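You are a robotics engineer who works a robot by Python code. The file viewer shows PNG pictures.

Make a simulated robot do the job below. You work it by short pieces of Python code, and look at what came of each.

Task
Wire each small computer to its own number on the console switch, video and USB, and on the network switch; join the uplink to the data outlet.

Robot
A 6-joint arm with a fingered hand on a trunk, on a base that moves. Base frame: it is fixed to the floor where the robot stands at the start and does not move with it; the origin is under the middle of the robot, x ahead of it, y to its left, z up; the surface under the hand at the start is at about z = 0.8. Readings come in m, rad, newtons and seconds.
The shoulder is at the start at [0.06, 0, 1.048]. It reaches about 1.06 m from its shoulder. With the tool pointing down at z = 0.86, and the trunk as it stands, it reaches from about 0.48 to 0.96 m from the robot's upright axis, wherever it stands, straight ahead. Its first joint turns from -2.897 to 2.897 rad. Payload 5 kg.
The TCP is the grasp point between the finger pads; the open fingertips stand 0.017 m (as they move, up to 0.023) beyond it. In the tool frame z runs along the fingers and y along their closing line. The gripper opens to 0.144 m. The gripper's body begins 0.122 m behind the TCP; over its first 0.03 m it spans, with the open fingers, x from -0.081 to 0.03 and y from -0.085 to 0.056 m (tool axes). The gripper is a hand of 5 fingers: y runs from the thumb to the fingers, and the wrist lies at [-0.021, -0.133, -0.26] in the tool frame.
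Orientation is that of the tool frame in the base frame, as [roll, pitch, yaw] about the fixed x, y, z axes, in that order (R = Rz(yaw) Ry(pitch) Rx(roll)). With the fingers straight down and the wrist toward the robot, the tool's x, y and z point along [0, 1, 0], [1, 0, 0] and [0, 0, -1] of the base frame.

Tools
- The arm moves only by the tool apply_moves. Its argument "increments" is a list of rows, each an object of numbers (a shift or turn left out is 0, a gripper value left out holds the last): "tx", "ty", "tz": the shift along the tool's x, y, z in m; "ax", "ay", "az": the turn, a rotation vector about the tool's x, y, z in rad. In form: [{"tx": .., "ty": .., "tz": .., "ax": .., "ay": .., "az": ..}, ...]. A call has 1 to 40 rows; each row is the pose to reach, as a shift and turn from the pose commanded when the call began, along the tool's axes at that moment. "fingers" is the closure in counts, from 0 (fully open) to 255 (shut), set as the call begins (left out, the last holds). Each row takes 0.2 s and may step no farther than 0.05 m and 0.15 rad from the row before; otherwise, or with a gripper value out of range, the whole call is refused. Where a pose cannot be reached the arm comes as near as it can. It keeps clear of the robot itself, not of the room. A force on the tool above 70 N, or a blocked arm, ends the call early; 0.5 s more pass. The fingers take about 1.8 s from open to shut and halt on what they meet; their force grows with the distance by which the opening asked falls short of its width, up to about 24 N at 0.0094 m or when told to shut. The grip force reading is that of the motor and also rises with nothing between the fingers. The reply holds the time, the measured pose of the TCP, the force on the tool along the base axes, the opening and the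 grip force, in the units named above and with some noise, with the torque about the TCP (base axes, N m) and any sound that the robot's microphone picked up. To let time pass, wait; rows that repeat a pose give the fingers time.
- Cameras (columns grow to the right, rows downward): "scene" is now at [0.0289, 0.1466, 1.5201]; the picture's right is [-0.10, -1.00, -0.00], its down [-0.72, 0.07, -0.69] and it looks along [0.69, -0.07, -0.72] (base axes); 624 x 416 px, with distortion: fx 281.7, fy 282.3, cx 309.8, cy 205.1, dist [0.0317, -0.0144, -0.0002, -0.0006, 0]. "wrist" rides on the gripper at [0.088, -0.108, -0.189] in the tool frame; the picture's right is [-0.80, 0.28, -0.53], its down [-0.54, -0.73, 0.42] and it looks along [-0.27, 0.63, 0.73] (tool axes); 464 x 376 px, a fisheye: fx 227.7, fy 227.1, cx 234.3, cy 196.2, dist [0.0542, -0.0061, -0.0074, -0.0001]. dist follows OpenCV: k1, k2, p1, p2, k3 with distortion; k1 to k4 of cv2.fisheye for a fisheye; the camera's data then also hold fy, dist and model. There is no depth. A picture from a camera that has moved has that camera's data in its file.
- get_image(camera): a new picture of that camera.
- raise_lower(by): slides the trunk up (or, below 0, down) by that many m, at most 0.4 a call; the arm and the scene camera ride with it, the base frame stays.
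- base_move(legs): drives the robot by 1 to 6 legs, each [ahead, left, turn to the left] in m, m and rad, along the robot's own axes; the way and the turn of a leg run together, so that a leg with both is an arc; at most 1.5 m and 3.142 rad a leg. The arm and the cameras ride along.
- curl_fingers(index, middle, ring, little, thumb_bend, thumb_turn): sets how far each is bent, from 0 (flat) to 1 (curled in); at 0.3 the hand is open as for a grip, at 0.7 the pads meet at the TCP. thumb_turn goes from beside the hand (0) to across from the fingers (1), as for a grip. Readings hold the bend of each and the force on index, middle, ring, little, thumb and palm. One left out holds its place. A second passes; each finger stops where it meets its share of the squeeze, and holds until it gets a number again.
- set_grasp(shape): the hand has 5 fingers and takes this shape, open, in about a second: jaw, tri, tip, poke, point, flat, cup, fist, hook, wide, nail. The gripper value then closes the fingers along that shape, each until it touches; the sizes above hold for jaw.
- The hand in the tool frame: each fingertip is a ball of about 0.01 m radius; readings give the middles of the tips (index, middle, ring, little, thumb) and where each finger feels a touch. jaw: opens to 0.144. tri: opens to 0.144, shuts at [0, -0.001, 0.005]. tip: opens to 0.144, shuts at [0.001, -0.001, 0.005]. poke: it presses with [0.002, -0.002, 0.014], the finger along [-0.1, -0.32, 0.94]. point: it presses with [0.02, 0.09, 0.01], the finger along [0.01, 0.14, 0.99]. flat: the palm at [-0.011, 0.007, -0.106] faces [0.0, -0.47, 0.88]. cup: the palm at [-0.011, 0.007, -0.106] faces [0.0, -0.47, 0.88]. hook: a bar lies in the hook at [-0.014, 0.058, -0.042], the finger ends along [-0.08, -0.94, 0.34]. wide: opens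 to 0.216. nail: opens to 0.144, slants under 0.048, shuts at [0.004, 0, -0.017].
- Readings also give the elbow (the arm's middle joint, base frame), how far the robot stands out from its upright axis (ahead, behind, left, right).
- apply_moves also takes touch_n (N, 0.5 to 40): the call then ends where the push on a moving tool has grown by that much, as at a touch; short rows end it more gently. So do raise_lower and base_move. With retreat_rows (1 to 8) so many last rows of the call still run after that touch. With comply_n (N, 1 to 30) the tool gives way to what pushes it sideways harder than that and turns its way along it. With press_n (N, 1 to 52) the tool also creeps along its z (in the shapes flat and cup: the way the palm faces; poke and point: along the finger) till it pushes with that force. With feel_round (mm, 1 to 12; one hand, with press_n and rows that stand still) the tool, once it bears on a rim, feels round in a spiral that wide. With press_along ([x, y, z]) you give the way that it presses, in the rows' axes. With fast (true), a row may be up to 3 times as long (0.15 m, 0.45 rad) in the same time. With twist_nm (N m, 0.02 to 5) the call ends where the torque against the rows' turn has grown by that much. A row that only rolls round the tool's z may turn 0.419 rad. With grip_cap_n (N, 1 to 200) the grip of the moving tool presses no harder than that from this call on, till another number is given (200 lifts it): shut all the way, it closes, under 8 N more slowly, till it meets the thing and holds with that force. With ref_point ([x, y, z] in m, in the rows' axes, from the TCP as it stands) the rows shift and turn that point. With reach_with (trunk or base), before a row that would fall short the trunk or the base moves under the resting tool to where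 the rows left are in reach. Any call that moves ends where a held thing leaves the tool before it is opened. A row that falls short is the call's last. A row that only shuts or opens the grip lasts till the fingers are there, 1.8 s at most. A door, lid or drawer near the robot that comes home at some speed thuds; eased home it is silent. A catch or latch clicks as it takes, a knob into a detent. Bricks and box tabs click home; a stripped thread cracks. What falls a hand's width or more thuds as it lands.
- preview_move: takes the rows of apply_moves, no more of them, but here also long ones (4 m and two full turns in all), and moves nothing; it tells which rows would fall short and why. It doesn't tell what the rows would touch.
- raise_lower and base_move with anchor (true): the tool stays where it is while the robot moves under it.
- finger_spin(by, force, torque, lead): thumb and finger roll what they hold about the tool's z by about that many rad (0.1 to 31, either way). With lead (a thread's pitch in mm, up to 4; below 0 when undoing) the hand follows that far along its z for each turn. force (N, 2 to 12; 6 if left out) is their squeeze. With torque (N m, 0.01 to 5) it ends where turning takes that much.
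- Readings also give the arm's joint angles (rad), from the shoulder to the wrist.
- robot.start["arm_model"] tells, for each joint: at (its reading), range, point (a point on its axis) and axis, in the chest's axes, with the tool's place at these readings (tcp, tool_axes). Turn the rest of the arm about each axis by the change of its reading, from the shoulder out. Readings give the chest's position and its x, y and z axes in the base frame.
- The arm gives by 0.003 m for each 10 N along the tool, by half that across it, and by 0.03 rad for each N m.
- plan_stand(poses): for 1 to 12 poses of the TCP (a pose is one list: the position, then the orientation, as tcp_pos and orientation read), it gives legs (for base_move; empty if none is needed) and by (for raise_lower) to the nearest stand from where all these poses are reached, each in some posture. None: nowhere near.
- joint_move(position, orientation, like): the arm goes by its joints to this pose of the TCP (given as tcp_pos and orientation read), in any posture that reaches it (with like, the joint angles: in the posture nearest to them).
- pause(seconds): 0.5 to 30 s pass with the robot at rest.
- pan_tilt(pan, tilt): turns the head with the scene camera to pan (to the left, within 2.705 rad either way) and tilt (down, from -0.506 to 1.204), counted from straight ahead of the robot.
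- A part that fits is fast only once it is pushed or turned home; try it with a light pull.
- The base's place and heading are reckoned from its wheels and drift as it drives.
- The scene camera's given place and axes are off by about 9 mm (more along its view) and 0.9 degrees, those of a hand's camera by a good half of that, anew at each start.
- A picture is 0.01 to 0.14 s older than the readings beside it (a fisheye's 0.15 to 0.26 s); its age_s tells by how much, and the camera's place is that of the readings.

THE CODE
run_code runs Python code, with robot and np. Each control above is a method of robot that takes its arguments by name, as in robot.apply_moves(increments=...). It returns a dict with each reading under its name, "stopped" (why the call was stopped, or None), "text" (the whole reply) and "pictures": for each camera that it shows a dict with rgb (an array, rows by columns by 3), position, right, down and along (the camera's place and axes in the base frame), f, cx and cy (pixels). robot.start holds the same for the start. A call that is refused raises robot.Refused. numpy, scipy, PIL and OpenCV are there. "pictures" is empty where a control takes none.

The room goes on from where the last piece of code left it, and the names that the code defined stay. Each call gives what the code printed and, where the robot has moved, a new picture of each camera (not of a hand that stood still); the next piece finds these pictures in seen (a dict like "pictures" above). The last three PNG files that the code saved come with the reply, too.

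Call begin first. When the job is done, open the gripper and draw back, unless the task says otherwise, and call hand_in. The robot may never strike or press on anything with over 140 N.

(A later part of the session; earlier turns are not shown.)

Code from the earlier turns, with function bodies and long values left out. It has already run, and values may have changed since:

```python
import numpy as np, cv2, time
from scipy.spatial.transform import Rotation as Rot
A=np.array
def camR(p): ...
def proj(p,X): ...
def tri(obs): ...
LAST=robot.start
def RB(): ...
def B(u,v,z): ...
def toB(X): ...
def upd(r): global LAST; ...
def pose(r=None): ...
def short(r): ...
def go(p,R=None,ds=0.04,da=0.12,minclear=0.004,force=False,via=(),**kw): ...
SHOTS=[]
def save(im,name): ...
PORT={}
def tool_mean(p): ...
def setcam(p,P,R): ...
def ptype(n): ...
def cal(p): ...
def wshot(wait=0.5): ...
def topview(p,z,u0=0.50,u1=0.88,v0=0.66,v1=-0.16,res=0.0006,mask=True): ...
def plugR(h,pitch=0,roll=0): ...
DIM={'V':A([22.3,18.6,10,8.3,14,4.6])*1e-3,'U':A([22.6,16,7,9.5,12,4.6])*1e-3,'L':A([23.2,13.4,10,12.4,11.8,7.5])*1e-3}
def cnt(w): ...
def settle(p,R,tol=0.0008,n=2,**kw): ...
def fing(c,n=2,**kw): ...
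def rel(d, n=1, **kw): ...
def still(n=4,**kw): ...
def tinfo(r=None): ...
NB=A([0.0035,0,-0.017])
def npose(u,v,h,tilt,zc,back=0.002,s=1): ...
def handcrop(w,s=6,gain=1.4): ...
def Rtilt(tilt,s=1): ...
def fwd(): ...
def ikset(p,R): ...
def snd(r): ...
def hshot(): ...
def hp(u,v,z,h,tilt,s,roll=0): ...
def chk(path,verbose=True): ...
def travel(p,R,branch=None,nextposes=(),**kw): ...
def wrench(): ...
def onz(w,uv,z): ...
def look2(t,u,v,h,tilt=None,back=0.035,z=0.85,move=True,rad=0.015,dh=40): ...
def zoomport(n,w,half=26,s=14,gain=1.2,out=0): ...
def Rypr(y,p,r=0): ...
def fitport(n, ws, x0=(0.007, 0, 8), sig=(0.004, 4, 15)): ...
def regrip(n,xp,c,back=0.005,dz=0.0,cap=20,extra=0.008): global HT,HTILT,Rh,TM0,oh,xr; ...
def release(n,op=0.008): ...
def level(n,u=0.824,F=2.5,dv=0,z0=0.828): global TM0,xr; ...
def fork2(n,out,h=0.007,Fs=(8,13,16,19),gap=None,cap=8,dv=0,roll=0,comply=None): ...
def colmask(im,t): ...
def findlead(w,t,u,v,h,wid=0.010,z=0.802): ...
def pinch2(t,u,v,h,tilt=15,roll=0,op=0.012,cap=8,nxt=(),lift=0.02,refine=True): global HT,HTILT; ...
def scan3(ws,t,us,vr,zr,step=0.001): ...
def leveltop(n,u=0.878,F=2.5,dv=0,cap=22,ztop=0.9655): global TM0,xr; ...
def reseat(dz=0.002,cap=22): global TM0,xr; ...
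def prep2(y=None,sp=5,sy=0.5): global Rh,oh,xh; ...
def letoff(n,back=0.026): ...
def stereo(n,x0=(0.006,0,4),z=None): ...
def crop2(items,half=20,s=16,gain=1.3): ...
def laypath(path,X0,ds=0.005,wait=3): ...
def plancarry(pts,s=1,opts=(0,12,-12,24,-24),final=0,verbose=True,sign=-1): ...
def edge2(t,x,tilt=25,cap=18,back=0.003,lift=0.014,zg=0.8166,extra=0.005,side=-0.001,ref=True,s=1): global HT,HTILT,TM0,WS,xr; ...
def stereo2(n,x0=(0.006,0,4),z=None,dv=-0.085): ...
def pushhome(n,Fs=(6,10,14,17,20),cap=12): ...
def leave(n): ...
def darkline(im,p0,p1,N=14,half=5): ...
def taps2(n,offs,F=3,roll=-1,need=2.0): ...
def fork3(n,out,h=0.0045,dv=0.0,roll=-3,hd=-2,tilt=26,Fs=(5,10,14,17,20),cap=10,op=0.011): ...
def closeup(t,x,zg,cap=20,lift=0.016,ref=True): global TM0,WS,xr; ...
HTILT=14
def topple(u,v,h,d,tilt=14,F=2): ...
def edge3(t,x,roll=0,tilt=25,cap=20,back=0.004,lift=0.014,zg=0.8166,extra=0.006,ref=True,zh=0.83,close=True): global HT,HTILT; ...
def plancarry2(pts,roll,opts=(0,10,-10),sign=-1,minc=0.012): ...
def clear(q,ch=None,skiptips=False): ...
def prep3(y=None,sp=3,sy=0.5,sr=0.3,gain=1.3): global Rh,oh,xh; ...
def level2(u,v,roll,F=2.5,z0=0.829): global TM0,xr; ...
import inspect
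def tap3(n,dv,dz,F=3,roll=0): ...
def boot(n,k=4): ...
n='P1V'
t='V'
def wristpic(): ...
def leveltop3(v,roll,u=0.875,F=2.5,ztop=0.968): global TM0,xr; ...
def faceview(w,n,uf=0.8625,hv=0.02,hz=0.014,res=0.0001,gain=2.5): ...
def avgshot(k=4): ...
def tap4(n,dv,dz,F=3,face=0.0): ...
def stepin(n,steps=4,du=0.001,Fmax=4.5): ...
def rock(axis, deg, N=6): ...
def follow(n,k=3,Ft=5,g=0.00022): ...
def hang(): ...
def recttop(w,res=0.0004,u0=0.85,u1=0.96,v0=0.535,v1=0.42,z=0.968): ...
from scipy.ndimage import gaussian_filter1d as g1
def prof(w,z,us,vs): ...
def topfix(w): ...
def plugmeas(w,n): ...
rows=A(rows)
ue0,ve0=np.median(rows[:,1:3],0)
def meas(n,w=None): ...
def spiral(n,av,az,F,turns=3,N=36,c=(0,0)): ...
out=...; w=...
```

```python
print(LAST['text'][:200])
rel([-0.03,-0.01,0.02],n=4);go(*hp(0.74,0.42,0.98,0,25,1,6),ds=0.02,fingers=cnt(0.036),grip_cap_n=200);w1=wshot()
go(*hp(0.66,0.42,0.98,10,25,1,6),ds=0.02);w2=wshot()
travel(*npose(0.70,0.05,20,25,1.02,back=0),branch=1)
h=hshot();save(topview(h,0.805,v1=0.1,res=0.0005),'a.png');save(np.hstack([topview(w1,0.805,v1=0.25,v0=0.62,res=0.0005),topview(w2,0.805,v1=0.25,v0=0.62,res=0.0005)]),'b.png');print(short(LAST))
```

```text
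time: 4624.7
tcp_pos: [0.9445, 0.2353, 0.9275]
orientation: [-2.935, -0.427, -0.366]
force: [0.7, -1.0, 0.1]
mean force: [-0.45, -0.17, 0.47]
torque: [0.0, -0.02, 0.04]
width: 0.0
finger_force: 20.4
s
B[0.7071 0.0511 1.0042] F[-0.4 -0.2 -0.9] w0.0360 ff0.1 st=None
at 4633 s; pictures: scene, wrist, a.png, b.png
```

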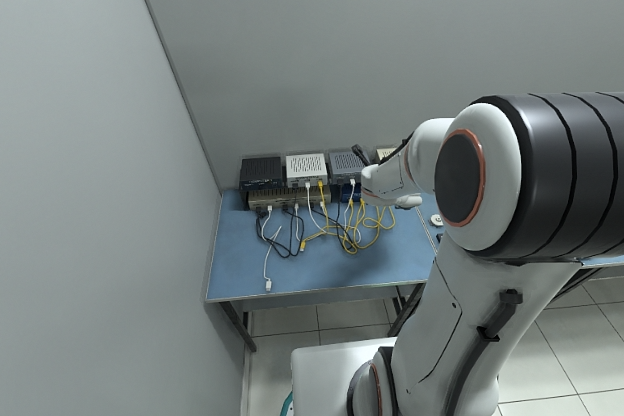

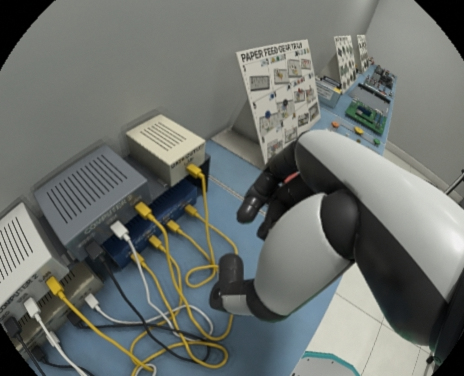

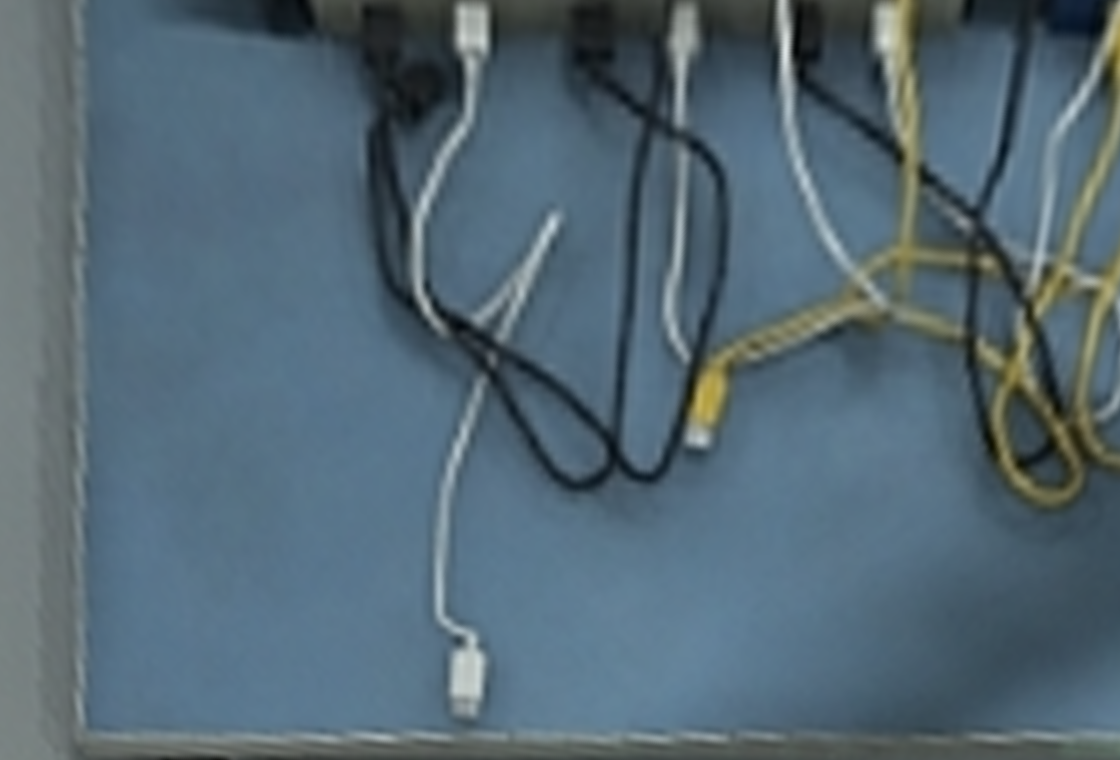

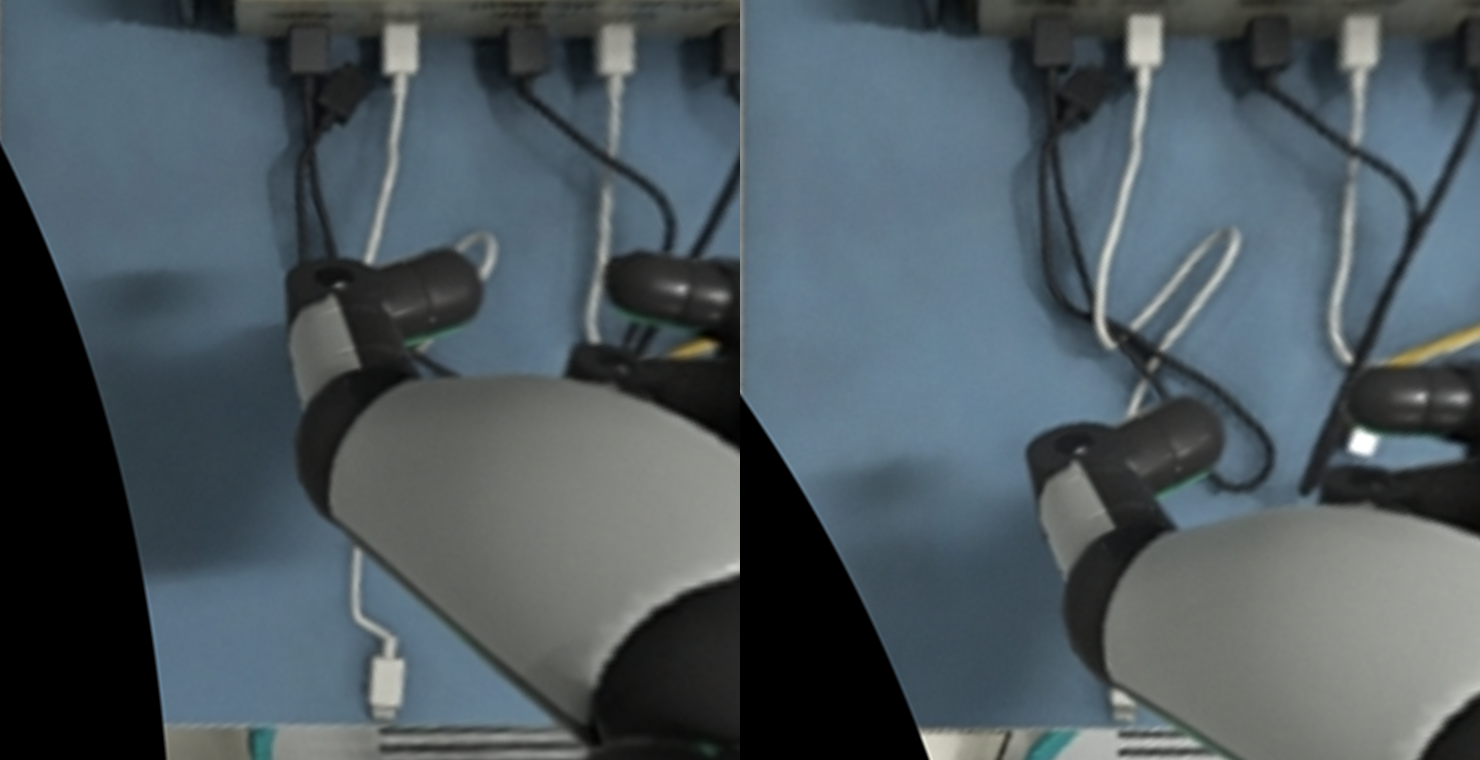

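```python
V3=[]
for (u,v,z,hd,ro) in [(0.76,0.42,0.90,0,8),(0.77,0.46,0.89,45,0),(0.76,0.37,0.91,0,0)]:
    travel(*hp(u,v,z,hd,25,1,ro),branch=1);V3.append(avgshot(2))
c0=B(0.81,0.455,0.815)
def cr(w,X,half=45,s=6,gain=1.6):
    c=proj(w,X[None])[0].round().astype(int);im=w['rgb'][c[1]-half:c[1]+half,c[0]-half:c[0]+half]
    return cv2.resize((im.astype(float)*gain).clip(0,255).astype(np.uint8),None,fx=s,fy=s,interpolation=cv2.INTER_CUBIC),c-half
o=[cr(w,c0) for w in V3];print([x_[1] for x_ in o]);save(np.hstack([x_[0] for x_ in o]),'a.png')
```

```text
off by 0.0048 0.015 time: 4635.6
tcp_pos: [0.8525, 0.2058, 0.8853]
orientation: [-2.999, -0.432, -0.341]
force: [1.2, 0.8, 0.4]
torque: [-0.01, 0.0, 0.01]
width: 0.036
finger_force: 0.0
shape: nail
bend: [0.7, 0.93, 0.95, 0.96, 0.48, 1.0]
finger forces: [0.1, 0.1, 0.0, 0.0, 0.0, 0.1]
fingertips: [[0.0035, 0.0283, -0.01
off by 0.0046 0.004 time: 4638.5
tcp_pos: [0.8653, 0.2379, 0.8703]
orientation: [3.141, -0.433, 0.517]
force: [0.1, -0.1, -0.6]
torque: [0.02, -0.02, 0.0]
width: 0.036
finger_force: 0.1
shape: nail
bend: [0.7, 0.93, 0.95, 0.96, 0.48, 1.0]
finger forces: [0.1, 0.0, 0.0, 0.1, 0.0, 0.1]
fingertips: [[0.0035, 0.0283, -0.01
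[array([141, 225]), array([169, 190]), array([119, 273])]
at 4643 s; pictures: scene, wrist, a.png
```

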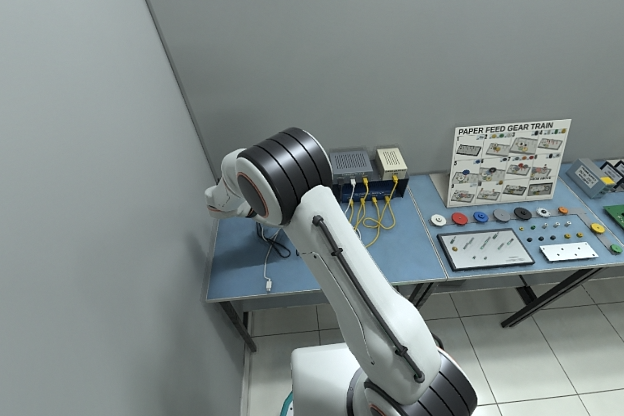

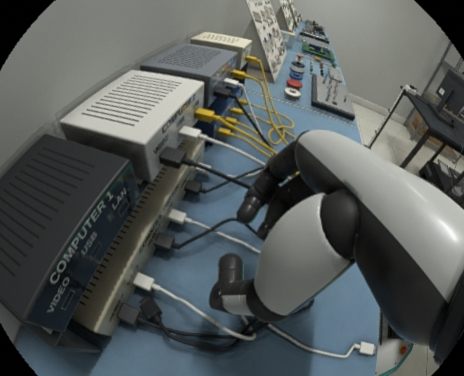

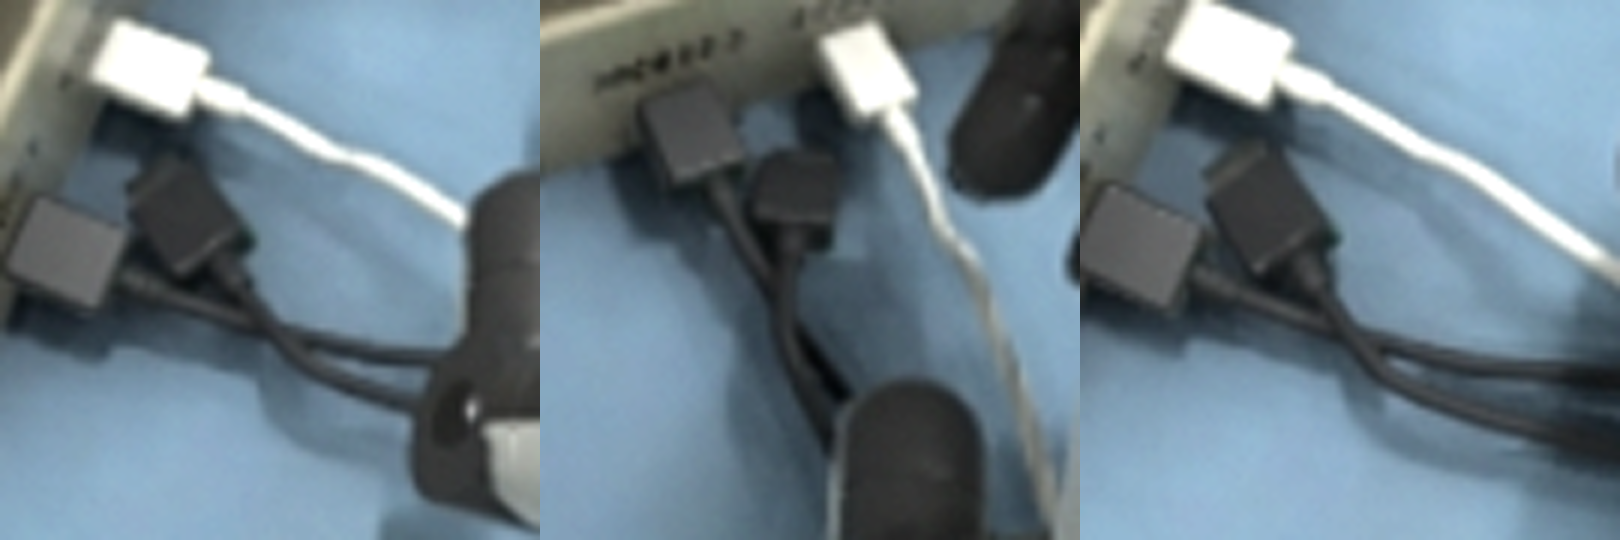

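```python
def P(i,x_,y_): return (V3[i],o[i][1]+A([x_,y_])/6-0.5+0.0833)
for nm,pts in [('rear',[(218,262),(253,228),(220,258)]),('bootend',[(243,295),(250,268),(240,295)]),('K1V rear',[(118,272),(178,180),(115,272)])]:
    X,e=tri([P(i,*pts[i]) for i in range(3)]);print(nm,toB(X),np.round(e,1))
def curvetri(iA,ptsA,iB,ptsB):
    from scipy.interpolate import interp1d
    pb=A(ptsB,float);s=np.linspace(0,len(pb)-1,200);pb=interp1d(np.arange(len(pb)),pb,axis=0)(s);out=[]
    for a in ptsA:
        best=min((tri([P(iA,*a),P(iB,*b_)]) for b_ in pb),key=lambda r_:sum(r_[1]));out.append(toB(best[0]));print(a,np.round(toB(best[0]),4),np.round(best[1],1))
    return A(out)
free3=[(240,295),(262,330),(290,362),(330,390),(380,412),(480,440)]
print('free 2-3');fr=curvetri(1,[(250,268),(246,300),(248,335),(262,385),(285,425)],2,free3)
print('K1V 2-3');kv=curvetri(1,[(195,225),(225,275),(280,360),(305,395)],2,[(140,285),(200,310),(280,343),(380,368),(480,375)])
```

```text
rear [0.8203 0.4564 0.8191] [0.8 0.6 0.3]
bootend [0.8136 0.4608 0.8162] [0.5 1.1 0.7]
K1V rear [0.8386 0.4666 0.8187] [1.  1.  0.8]
free 2-3
(250, 268) [0.7964 0.4696 0.8523] [0. 0.]
(246, 300) [0.7949 0.4705 0.8425] [0. 0.]
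(248, 335) [0.7907 0.4717 0.8359] [0. 0.]
(262, 385) [0.7821 0.4725 0.8305] [0. 0.]
(285, 425) [0.773 0.472 0.83 ] [0. 0.]
K1V 2-3
(195, 225) [0.8243 0.4675 0.8218] [0. 0.]
(225, 275) [0.8098 0.4673 0.8241] [0. 0.]
(280, 360) [0.7878 0.4653 0.8242] [0. 0.]
(305, 395) [0.7795 0.4636 0.8222] [0. 0.]
at 4643 s; pictures: none, as the robot has not moved
```

```python
p,R=hp(0.745,0.52,0.90,135,8,1,0);print([(np.round(q,2),clear(q)) for q in ikset(p,R)])
travel(*hp(0.72,0.48,0.95,135,8,1,0),branch=1);go(p,R,ds=0.015);V3.append(avgshot(3));o.append(cr(V3[-1],c0));print(toB(V3[-1]['position']),[toB(w['position']) for w in V3[:3]])
save(np.hstack([o[0][0],o[3][0]]),'a.png')
```

```text
[(array([-0.38,  0.7 ,  0.  ,  1.73, -1.82, -0.42,  1.82]), (0.025494697285099066, 'rack', 8)), (array([-0.38,  0.7 ,  0.  ,  1.73,  1.11,  0.42, -1.53]), (0.02550071518594875, 'rack', 8))]
jmove B[0.7205 0.4792 1.0528] F[-0.2  0.4 -0.5] w0.0360 ff0.0 st=None  [-0.335, 0.335, 0.0, 1.815, 0.571, 0.639, -1.101]
[0.6305 0.4878 1.0802] [array([0.7635, 0.5008, 1.1034]), array([0.6943, 0.5319, 1.0768]), array([0.7593, 0.4731, 1.0973])]
at 4653 s; pictures: scene, wrist, a.png
```

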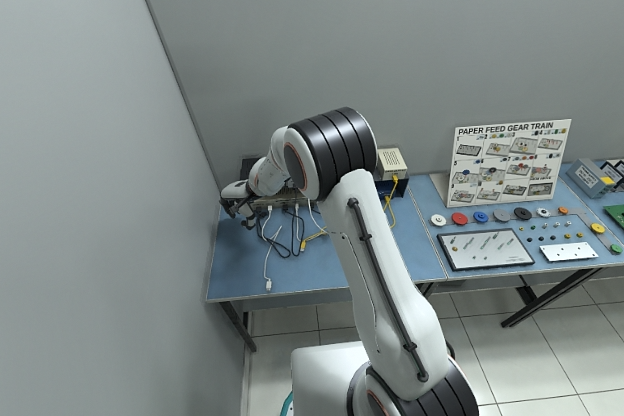

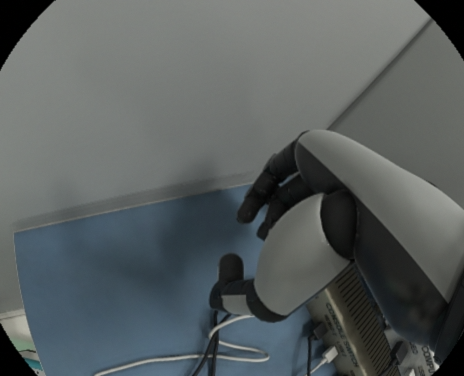

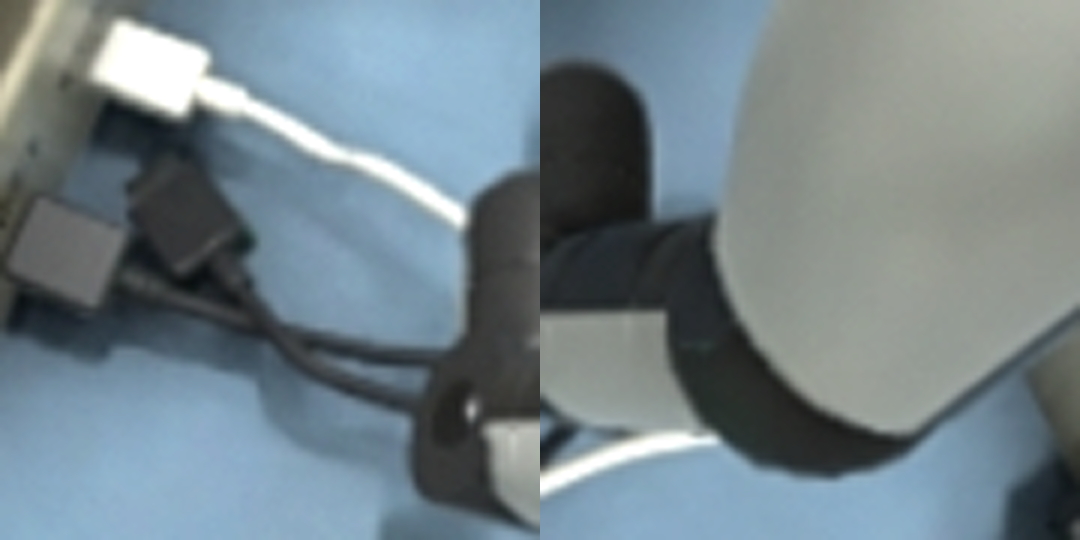

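```python
V3.pop();o.pop()
go(*hp(0.72,0.48,0.96,135,8,1,0),ds=0.02)
travel(*hp(0.73,0.37,0.95,95,40,1,0),branch=1);V3.append(avgshot(3));o.append(cr(V3[-1],c0));print(toB(V3[-1]['position']))
save(np.hstack([o[0][0],o[3][0]]),'a.png')
```

```text
[0.6322 0.3144 1.1334]
at 4659 s; pictures: scene, wrist, a.png
```

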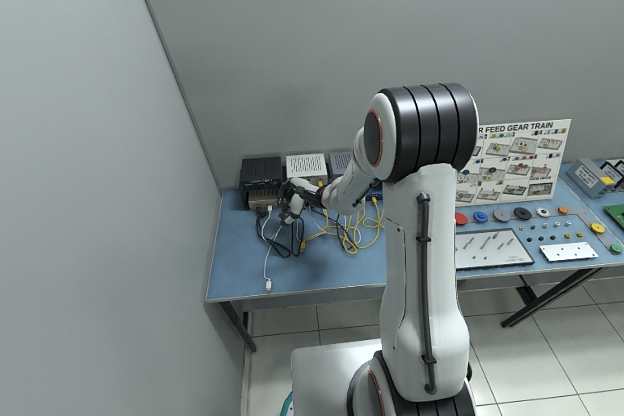

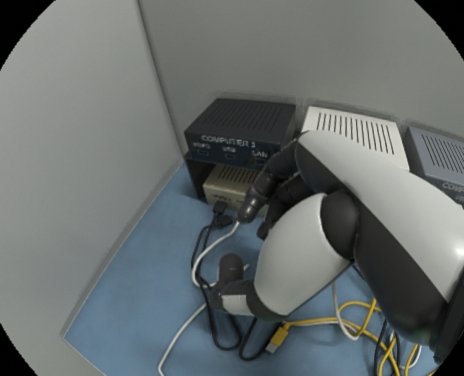

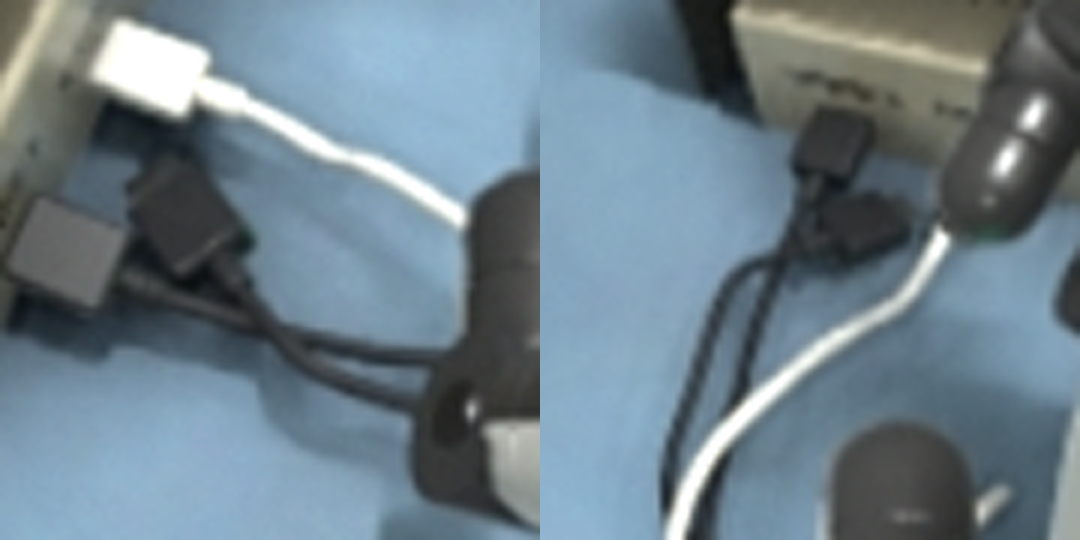

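```python
free4=[(285,240),(255,248),(220,262),(190,285),(172,330),(150,390),(130,450),(127,510)]
kv4=[(275,185),(255,235),(235,280),(212,340),(200,390)]
print('free');fr=curvetri(2,free3,3,free4)
print('free1');fr1=curvetri(0,[(243,295),(265,325),(290,350),(350,385),(410,402)],3,free4)
print('K1V');kv=curvetri(2,[(140,285),(200,310),(280,343),(380,368),(480,375)],3,kv4)
```

```text
free
(240, 295) [0.8133 0.4616 0.8204] [0. 0.]
(262, 330) [0.8065 0.4663 0.8225] [0. 0.]
(290, 362) [0.7992 0.4699 0.8238] [0.1 0. ]
(330, 390) [0.7904 0.4721 0.8237] [0.1 0. ]
(380, 412) [0.7807 0.4726 0.8199] [0.1 0. ]
(480, 440) [0.7615 0.4712 0.8162] [0. 0.]
free1
(243, 295) [0.8134 0.4618 0.8201] [0.1 0. ]
(265, 325) [0.8063 0.4664 0.8225] [0.1 0.1]
(290, 350) [0.7996 0.4696 0.824 ] [0.1 0.1]
(350, 385) [0.7861 0.4719 0.8229] [0. 0.]
(410, 402) [0.7738 0.4709 0.8215] [0.1 0.1]
K1V
(140, 285) [0.8333 0.4675 0.8152] [0. 0.]
(200, 310) [0.8209 0.4672 0.813 ] [0. 0.]
(280, 343) [0.8043 0.4671 0.8101] [0.1 0. ]
(380, 368) [0.7844 0.4644 0.8104] [0. 0.]
(480, 375) [0.7665 0.4585 0.8174] [1.1 0.8]
at 4659 s; pictures: none, as the robot has not moved
```

```python
travel(*hp(0.785,0.468,0.90,0,25,1,10),branch=1,fingers=cnt(0.013),grip_cap_n=200);print(LAST['joint angles'])
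p,R=hp(0.791,0.4705,0.855,0,25,1,10);go(p,R,ds=0.01,minclear=0.0);w0=wshot()
p,R=hp(0.791,0.4705,0.8305,0,25,1,10);go(p,R,ds=0.004,minclear=0.0);settle(p,R);print(short(LAST),tinfo(),toB(pose()[0]+pose()[1]@NB));w1=wshot()
save(np.hstack([handcrop(w0,6),handcrop(w1,6)]),'a.png')
```

```text
jmove B[0.8281 0.4111 1.0237] F[-0.2 -0.1 -0.5] w0.0360 ff0.0 st=None  [-0.559, 0.641, 0.0, 1.447, -1.063, 1.332, 2.279]
[-0.677, 0.862, 0.0, 1.452, -1.075, 1.199, 2.587]
B[0.795  0.4734 0.814 ] F[ 1.4  0.2 -0.3] w0.0122 ff0.1 st=None  ff[0.1, 0.0, 0.1, 0.1, 0.0, 0.1] tipI[0.0036, 0.0166, -0.0146] tipT[0.0025, -0.0181, -0.0184] touchINone touchTNone [0.791  0.4704 0.8306]
at 4672 s; pictures: scene, wrist, a.png
```

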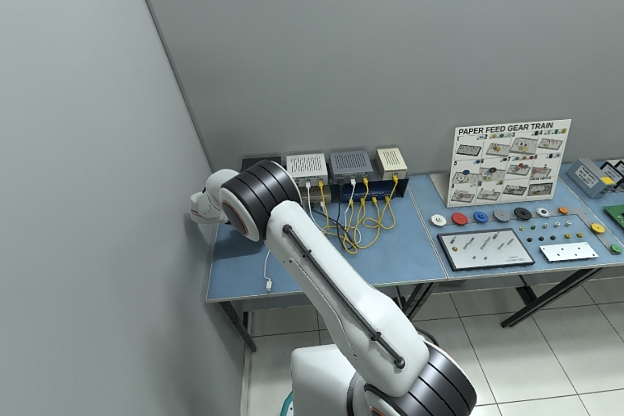

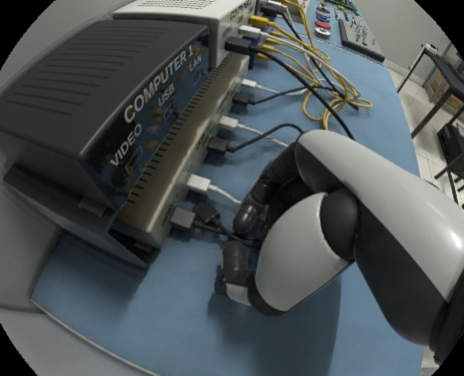

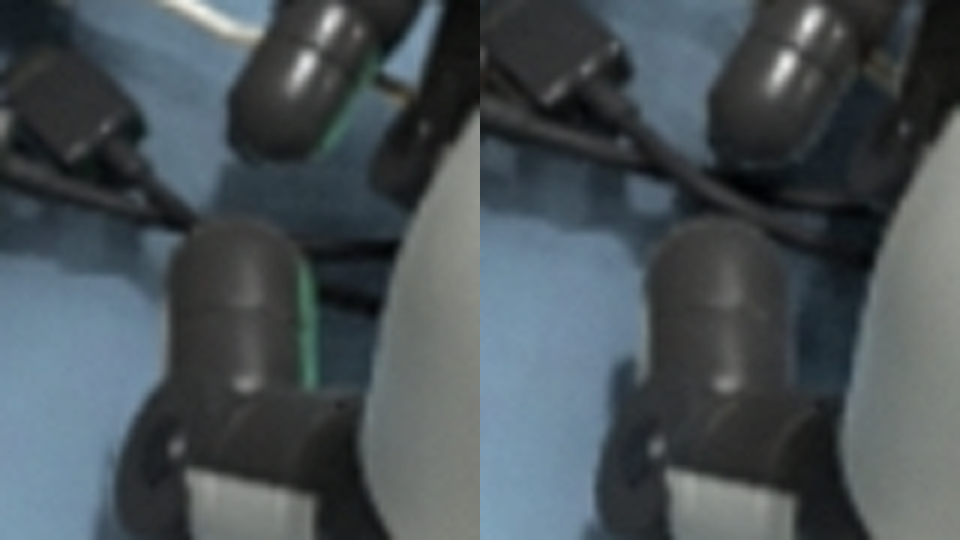

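```python
r=still(7,fingers=255,grip_cap_n=10);print(short(r),tinfo());w0=wshot()
r=rel([0,0,0.012],n=4,touch_n=2);r=still(3);print(short(r),tinfo());w1=wshot()
save(np.hstack([cr(w_,B(0.805,0.465,0.825))[0] for w_ in (w0,w1)]),'a.png')
```

```text
B[0.7947 0.4735 0.8139] F[-1.6 -1.   0.8] w0.0000 ff9.5 st=None  ff[0.0, 0.0, 0.0, 0.0, 0.0, 0.0] tipI[0.0061, 0.0078, -0.015] tipT[0.0042, -0.0099, -0.0172] touchINone touchTNone
B[0.7945 0.4745 0.8271] F[-0.9 -1.  -0.3] w0.0000 ff10.0 st=None  ff[0.0, 0.1, 0.0, 0.0, 0.1, 0.0] tipI[0.0061, 0.0078, -0.015] tipT[0.0042, -0.0099, -0.0172] touchINone touchTNone
at 4678 s; pictures: scene, wrist, a.png
```

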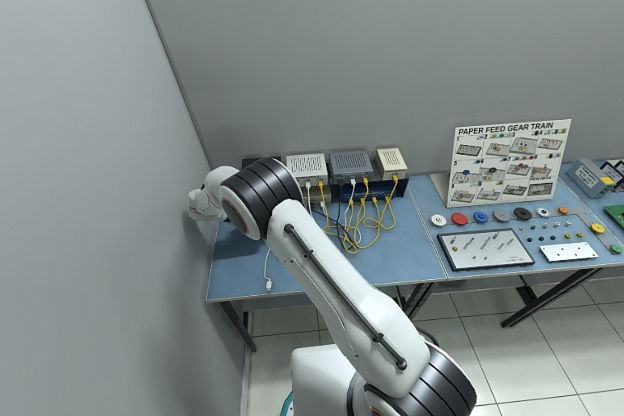

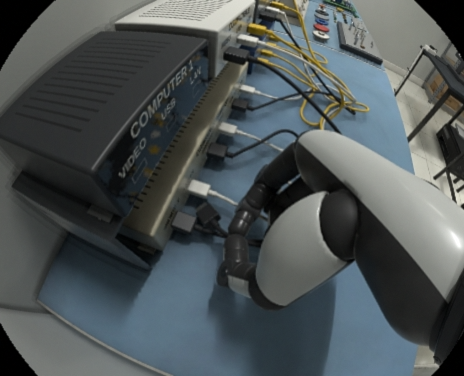

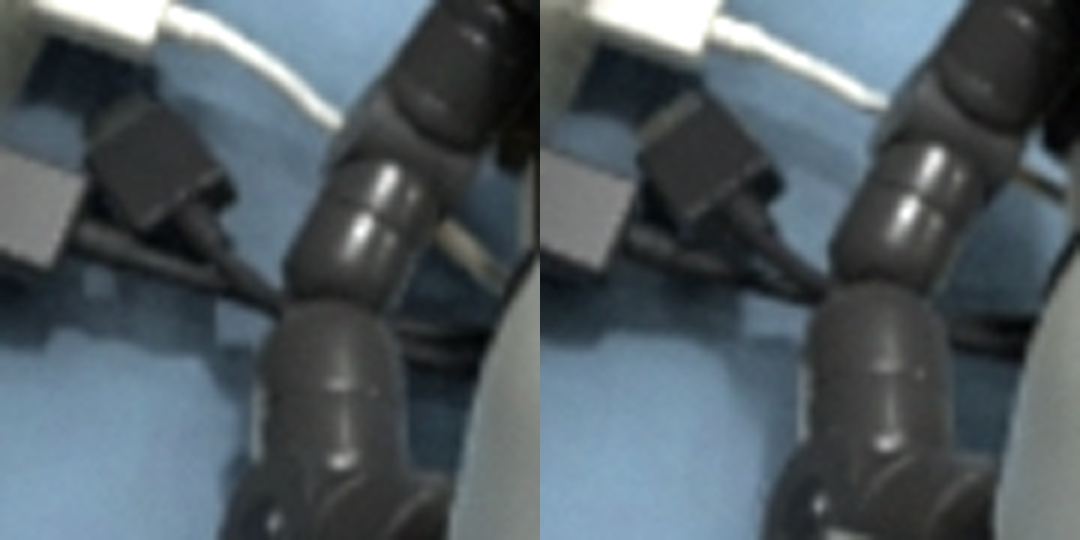

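```python
ims=[]
for k in range(2):
    r=rel([-0.003,0,0.015],n=5,touch_n=2);r=still(3);print(short(r),tinfo());ims.append(cr(wshot(),B(0.805,0.465,0.83))[0])
save(np.hstack(ims),'a.png')
```

```text
B[0.7925 0.4736 0.8419] F[-0.2 -1.2 -0.6] w0.0000 ff9.9 st=None  ff[0.1, 0.0, 0.1, 0.0, 0.0, 0.1] tipI[0.0061, 0.0078, -0.015] tipT[0.0042, -0.0099, -0.0172] touchINone touchTNone
B[0.7878 0.4742 0.8539] F[ 0.4  0.6 -0.5] w0.0000 ff9.7 st=None  ff[0.0, 0.0, 0.0, 0.0, 0.0, 0.1] tipI[0.0061, 0.0078, -0.015] tipT[0.0042, -0.0099, -0.0172] touchINone touchTNone
at 4683 s; pictures: scene, wrist, a.png
```

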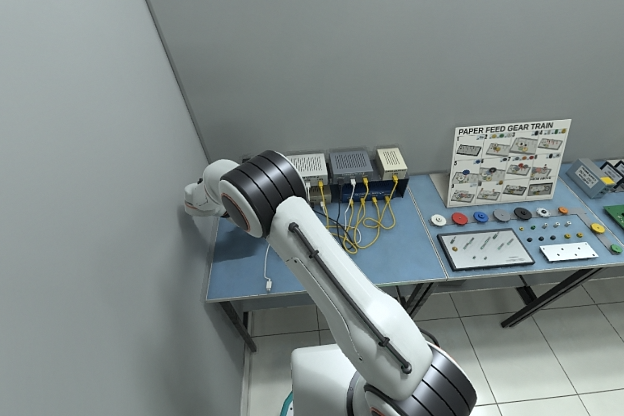

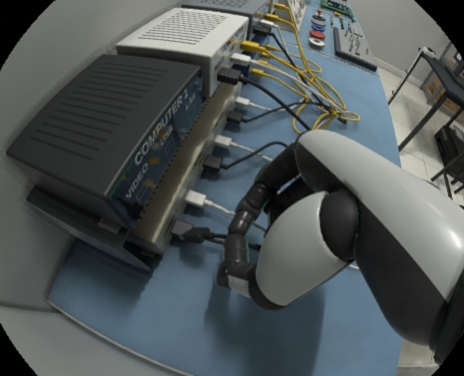

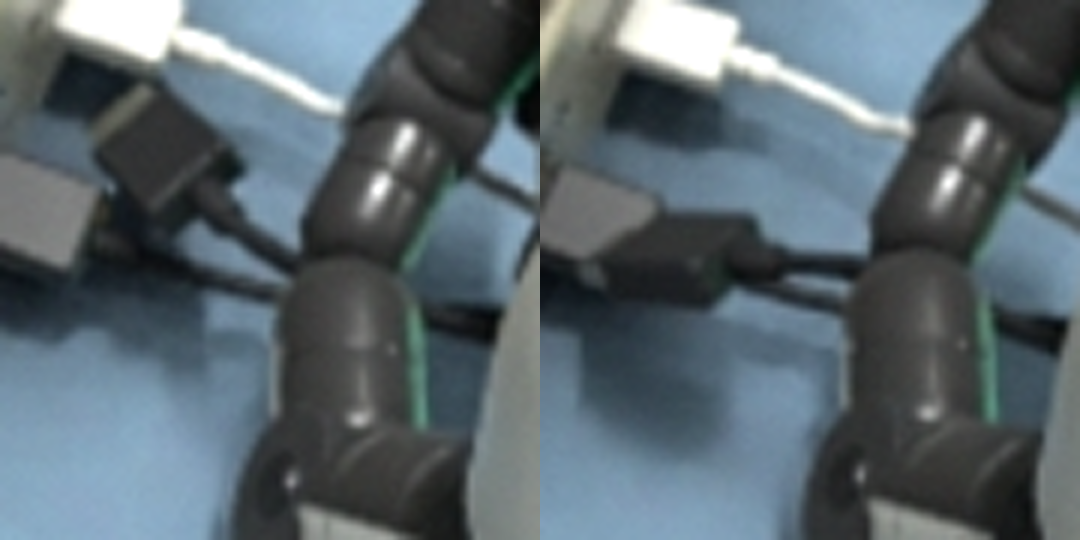

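```python
path=[hp(0.785,0.472,0.885,5,25,1,10),hp(0.775,0.50,0.885,30,25,1,10),hp(0.765,0.525,0.88,55,25,1,10)]
ok=chk(path);ims=[]
if ok:
    for p,R in path:
        go(p,R,ds=0.006,da=0.04);upd(robot.pause(seconds=1));w=wshot();ims.append(cr(w,p+R@A([0.02,0,0]))[0])
    save(np.hstack(ims),'a.png')
```

```text
True [-0.6   0.72  0.    1.8  -1.39  0.4   2.5 ] (0.02353365247390809, 'lwall', 10) 0.07 every row is in reach
at 4693 s; pictures: scene, wrist, a.png
```

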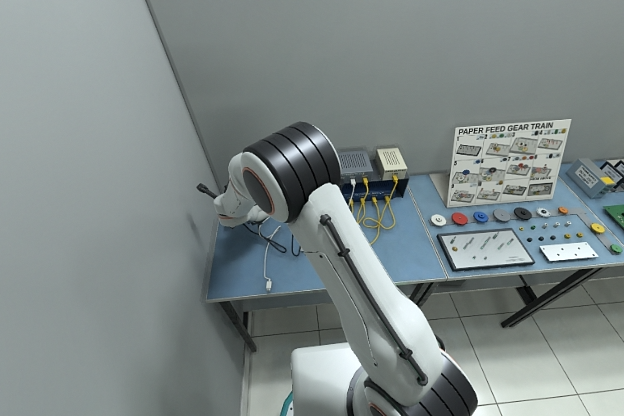

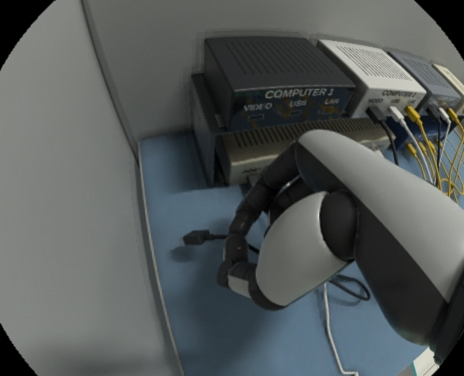

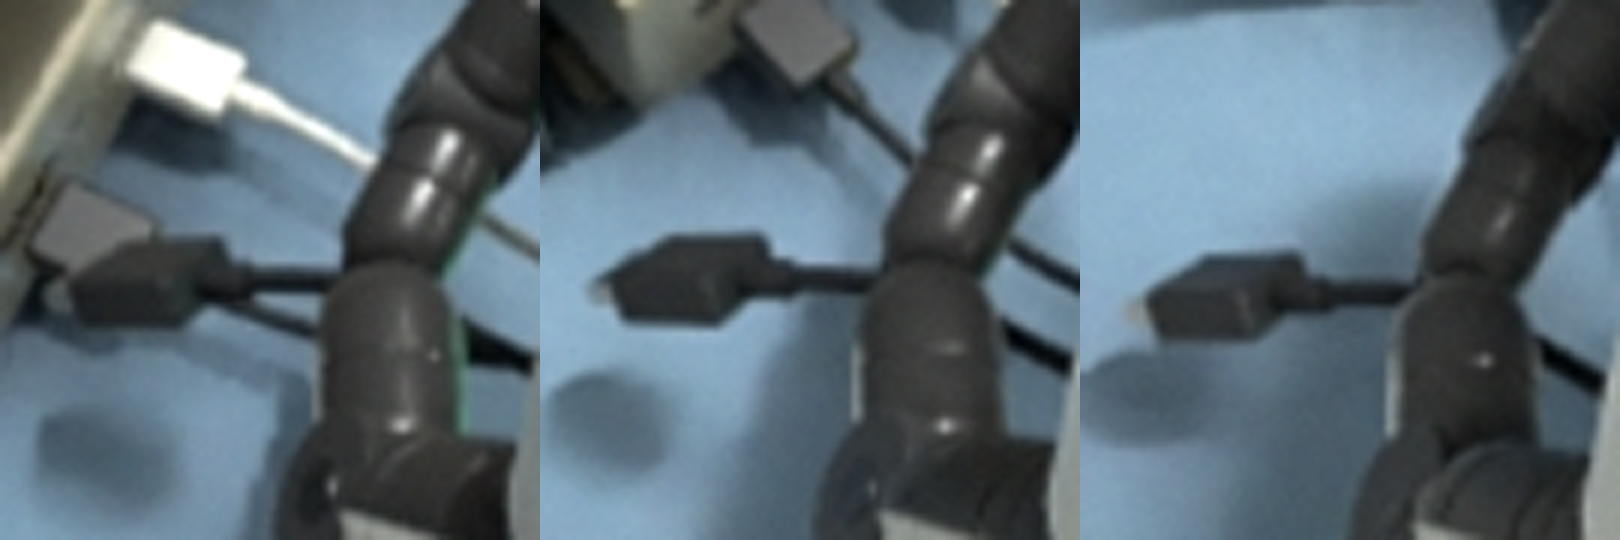

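```python
ims=[]
for (u,v,z) in [(0.775,0.518,0.855),(0.768,0.519,0.843),(0.757,0.521,0.832),(0.748,0.523,0.821)]:
    p,R=hp(u,v,z,55,25,1,8);go(p,R,ds=0.003,da=0.04,minclear=0);w=wshot();ims.append(cr(w,p+R@A([0.02,0,0]),s=4)[0]);print(short(LAST),tinfo())
save(np.hstack(ims),'a.png')
```

```text
B[0.7759 0.5214 0.8385] F[0.2 0.5 0. ] w0.0000 ff10.0 st=None  ff[0.0, 0.1, 0.0, 0.1, 0.1, 0.0] tipI[0.0057, 0.0077, -0.0146] tipT[0.0042, -0.0099, -0.0172] touchINone touchTNone
B[0.7687 0.5238 0.8259] F[-0.2  0.6 -0.1] w0.0000 ff10.3 st=None  ff[0.0, 0.1, 0.0, 0.0, 0.1, 0.1] tipI[0.0057, 0.0077, -0.0146] tipT[0.0042, -0.0099, -0.0172] touchINone touchTNone
B[0.7566 0.5257 0.8155] F[0.6 0.5 0.9] w0.0000 ff10.4 st=None  ff[0.0, 0.1, 0.1, 0.0, 0.0, 0.0] tipI[0.0057, 0.0077, -0.0146] tipT[0.0042, -0.0099, -0.0172] touchINone touchTNone
B[0.749  0.5277 0.8039] F[ 0.7 -0.4 -0.5] w0.0000 ff10.4 st=None  ff[0.2, 0.0, 0.0, 0.1, 0.0, 0.0] tipI[0.0057, 0.0077, -0.0146] tipT[0.0042, -0.0099, -0.0172] touchINone touchTNone
at 4702 s; pictures: scene, wrist, a.png
```

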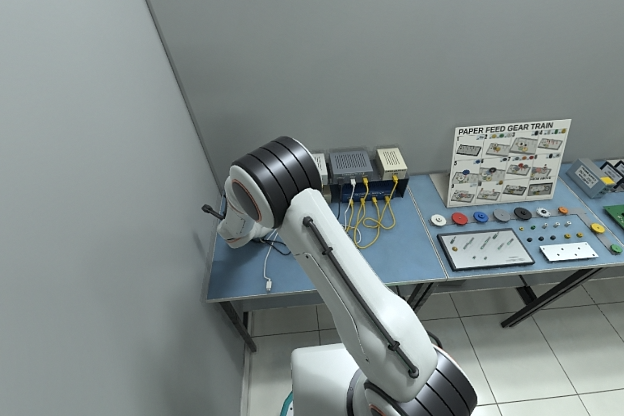

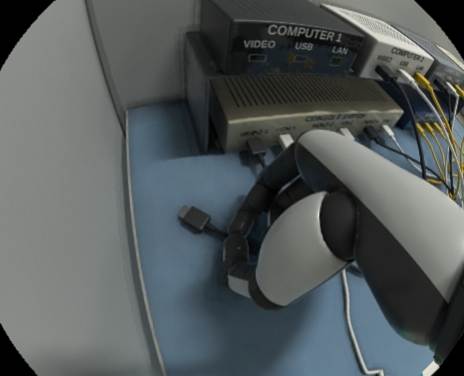

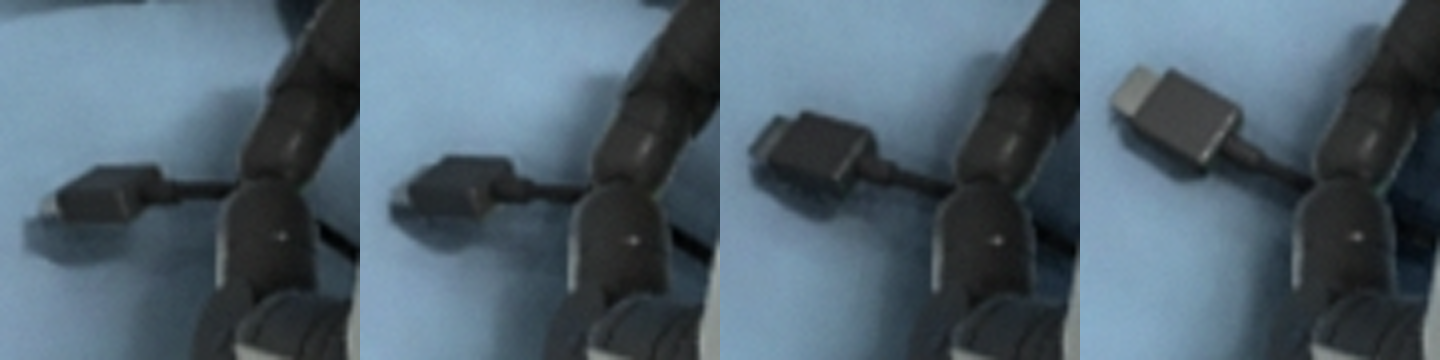

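```python
rel([0,0,-0.003],n=2);fing(cnt(0.014),n=4,grip_cap_n=200);rel([0,0,0.028],n=5,fingers=cnt(0.036));w=wshot()
X=toB(onz(w,A([[196,217]]),0.81)[0]) if False else None
save(topview(w,0.808,u0=0.68,u1=0.86,v0=0.62,v1=0.42,res=0.0003),'a.png')
x,im,w=look2(t,0.78,0.555,42,tilt=25,move=False,rad=0.02);save(im,'b.png')
```

```text
plug [ 0.7825  0.5536 50.1412] coarse [ 0.782  0.554 50.   ] 0.9
at 4706 s; pictures: scene, wrist, a.png, b.png
```

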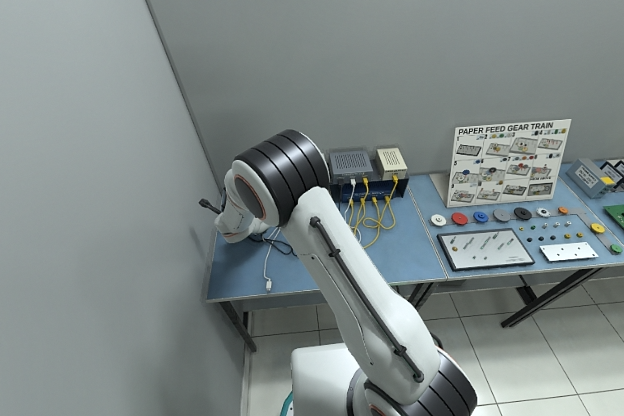

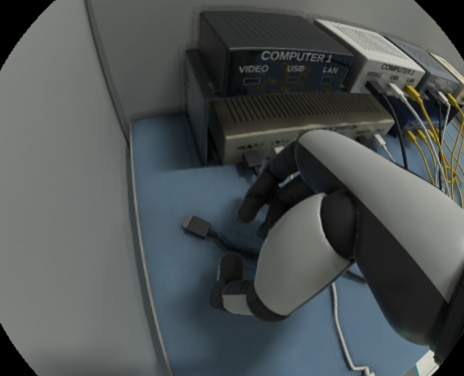

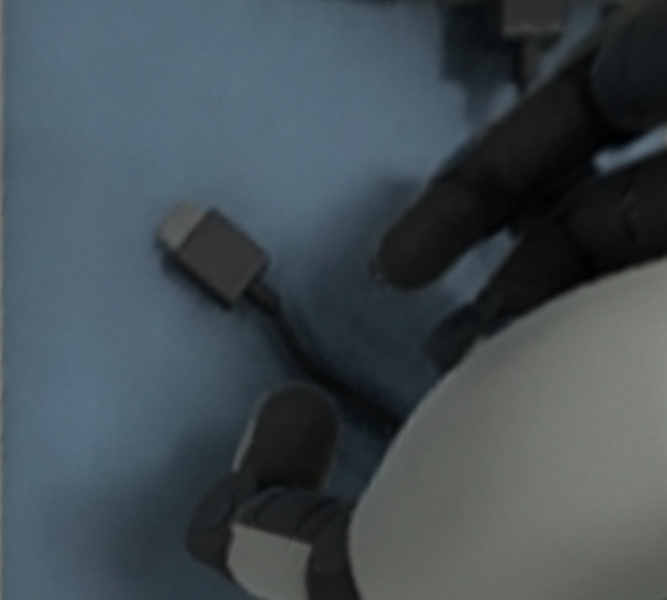

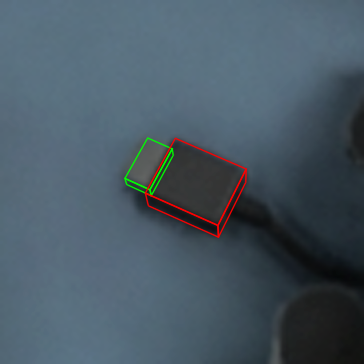

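```python
for tilt in (25,28,31):
  for roll in (9,):
    Rp=plugR(x[2]);p,R=hp(x[0],x[1],0.8162,x[2],tilt,1,roll);p=p-Rp[:,0]*0.004+Rp[:,1]*(-0.0023)
    print(tilt,roll,[(np.round(q[[4,5,6]],2).tolist(),clear(q,skiptips=True)) for q in ikset(p,R)],toB(p+R@A([0.088,-0.108,-0.189])))
    p,R=hp(0.84,0.478,0.943,2,tilt,1,roll);print('   port',[(np.round(q[[4,5,6]],2).tolist(),clear(q,skiptips=True)) for q in ikset(p,R)])
h=hshot();c=proj(h,pose()[0]+pose()[1]@A([0.088,-0.108,-0.189]))[0].astype(int);save(crop2([(h,c)],half=25,s=14),'a.png');print(np.linalg.norm(h['position']-pose()[0]-pose()[1]@A([0.088,-0.108,-0.189])),c)
```

```text
25 9 [([1.93, -0.49, -0.26], (0.0057780740964162025, 'lwall', 8)), ([-1.46, 0.49, 2.63], (0.005779416583807456, 'lwall', 8))] [0.7253 0.6012 1.0223]
   port [([2.8, -1.31, -0.04], (0.006600910630662753, 'lwall', 10)), ([-1.08, 1.31, 2.37], (0.0066736245751782206, 'lwall', 10))]
28 9 [([1.75, -0.47, -0.07], (0.013468625712440369, 'lwall', 8)), ([-1.63, 0.47, 2.84], (0.013468648775096265, 'lwall', 8))] [0.7189 0.5935 1.0223]
   port [([2.73, -1.27, 0.03], (0.005908429524359486, 'lwall', 10)), ([-1.12, 1.27, 2.46], (0.005982503225309403, 'lwall', 10))]
31 9 [([1.57, -0.47, 0.14], (0.021104853241953908, 'lwall', 8))] [0.7124 0.5859 1.0217]
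   port [([2.67, -1.24, 0.1], (0.00511627542812914, 'lwall', 10)), ([-1.16, 1.24, 2.56], (0.005191122720314238, 'lwall', 10))]
0.859989900926302 [206 204]
at 4706 s; pictures: a.png
```

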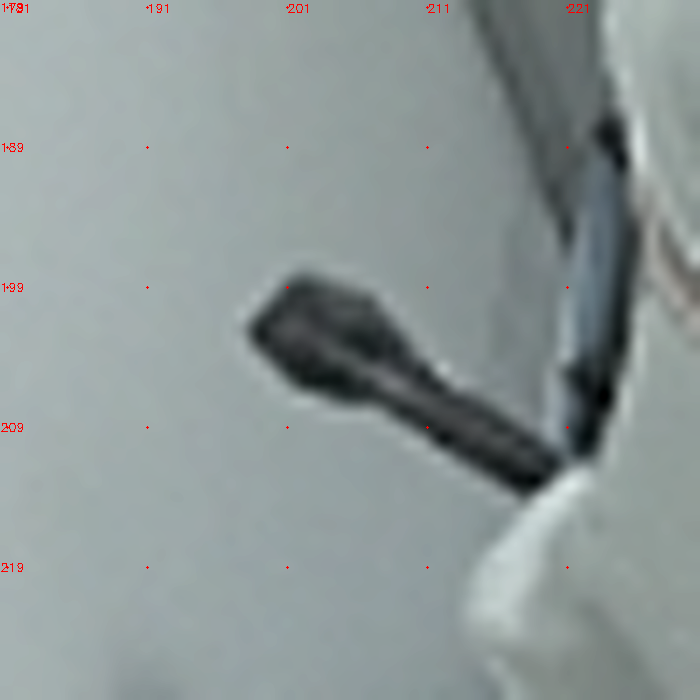

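```python
from scipy.ndimage import gaussian_filter as gf
from scipy.optimize import least_squares
RES=0.0005;TU=np.arange(1.0,0.86,-RES);TV=np.arange(0.515,0.365,-RES)
def rectT(w):
    P=prof(w,0.968,TU,TV);return P
def hpT(P): return np.clip(gf(P,1.0)/gf(P,6)-1,-0.4,0.15).astype(np.float32)
ids=[1344,1379,1424]+[w_['id'] for w_ in V3[:2]]+[len(SHOTS)-3]
ims=[]
for i in ids:
    p_=SHOTS[i];w_=cal(p_) if p_['cam']=='wrist' else None
    if w_ is None: continue
    ims.append(((hpT(rectT(w_))+0.4)/0.55*255).astype(np.uint8))
save(np.vstack([np.hstack(ims[:3]),np.hstack((ims[3:]+[ims[0]*0]*3)[:3])]),'a.png');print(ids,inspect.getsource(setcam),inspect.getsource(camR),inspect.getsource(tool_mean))
```

```text
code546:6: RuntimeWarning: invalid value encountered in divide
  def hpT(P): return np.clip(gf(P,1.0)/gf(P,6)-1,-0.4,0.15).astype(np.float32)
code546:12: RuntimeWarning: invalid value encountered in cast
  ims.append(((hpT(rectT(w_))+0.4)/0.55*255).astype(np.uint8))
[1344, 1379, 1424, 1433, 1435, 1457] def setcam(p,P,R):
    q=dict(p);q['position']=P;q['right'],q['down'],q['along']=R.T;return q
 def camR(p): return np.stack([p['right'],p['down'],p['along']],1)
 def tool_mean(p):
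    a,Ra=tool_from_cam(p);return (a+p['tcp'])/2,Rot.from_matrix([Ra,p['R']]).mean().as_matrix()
at 4706 s; pictures: a.png
```

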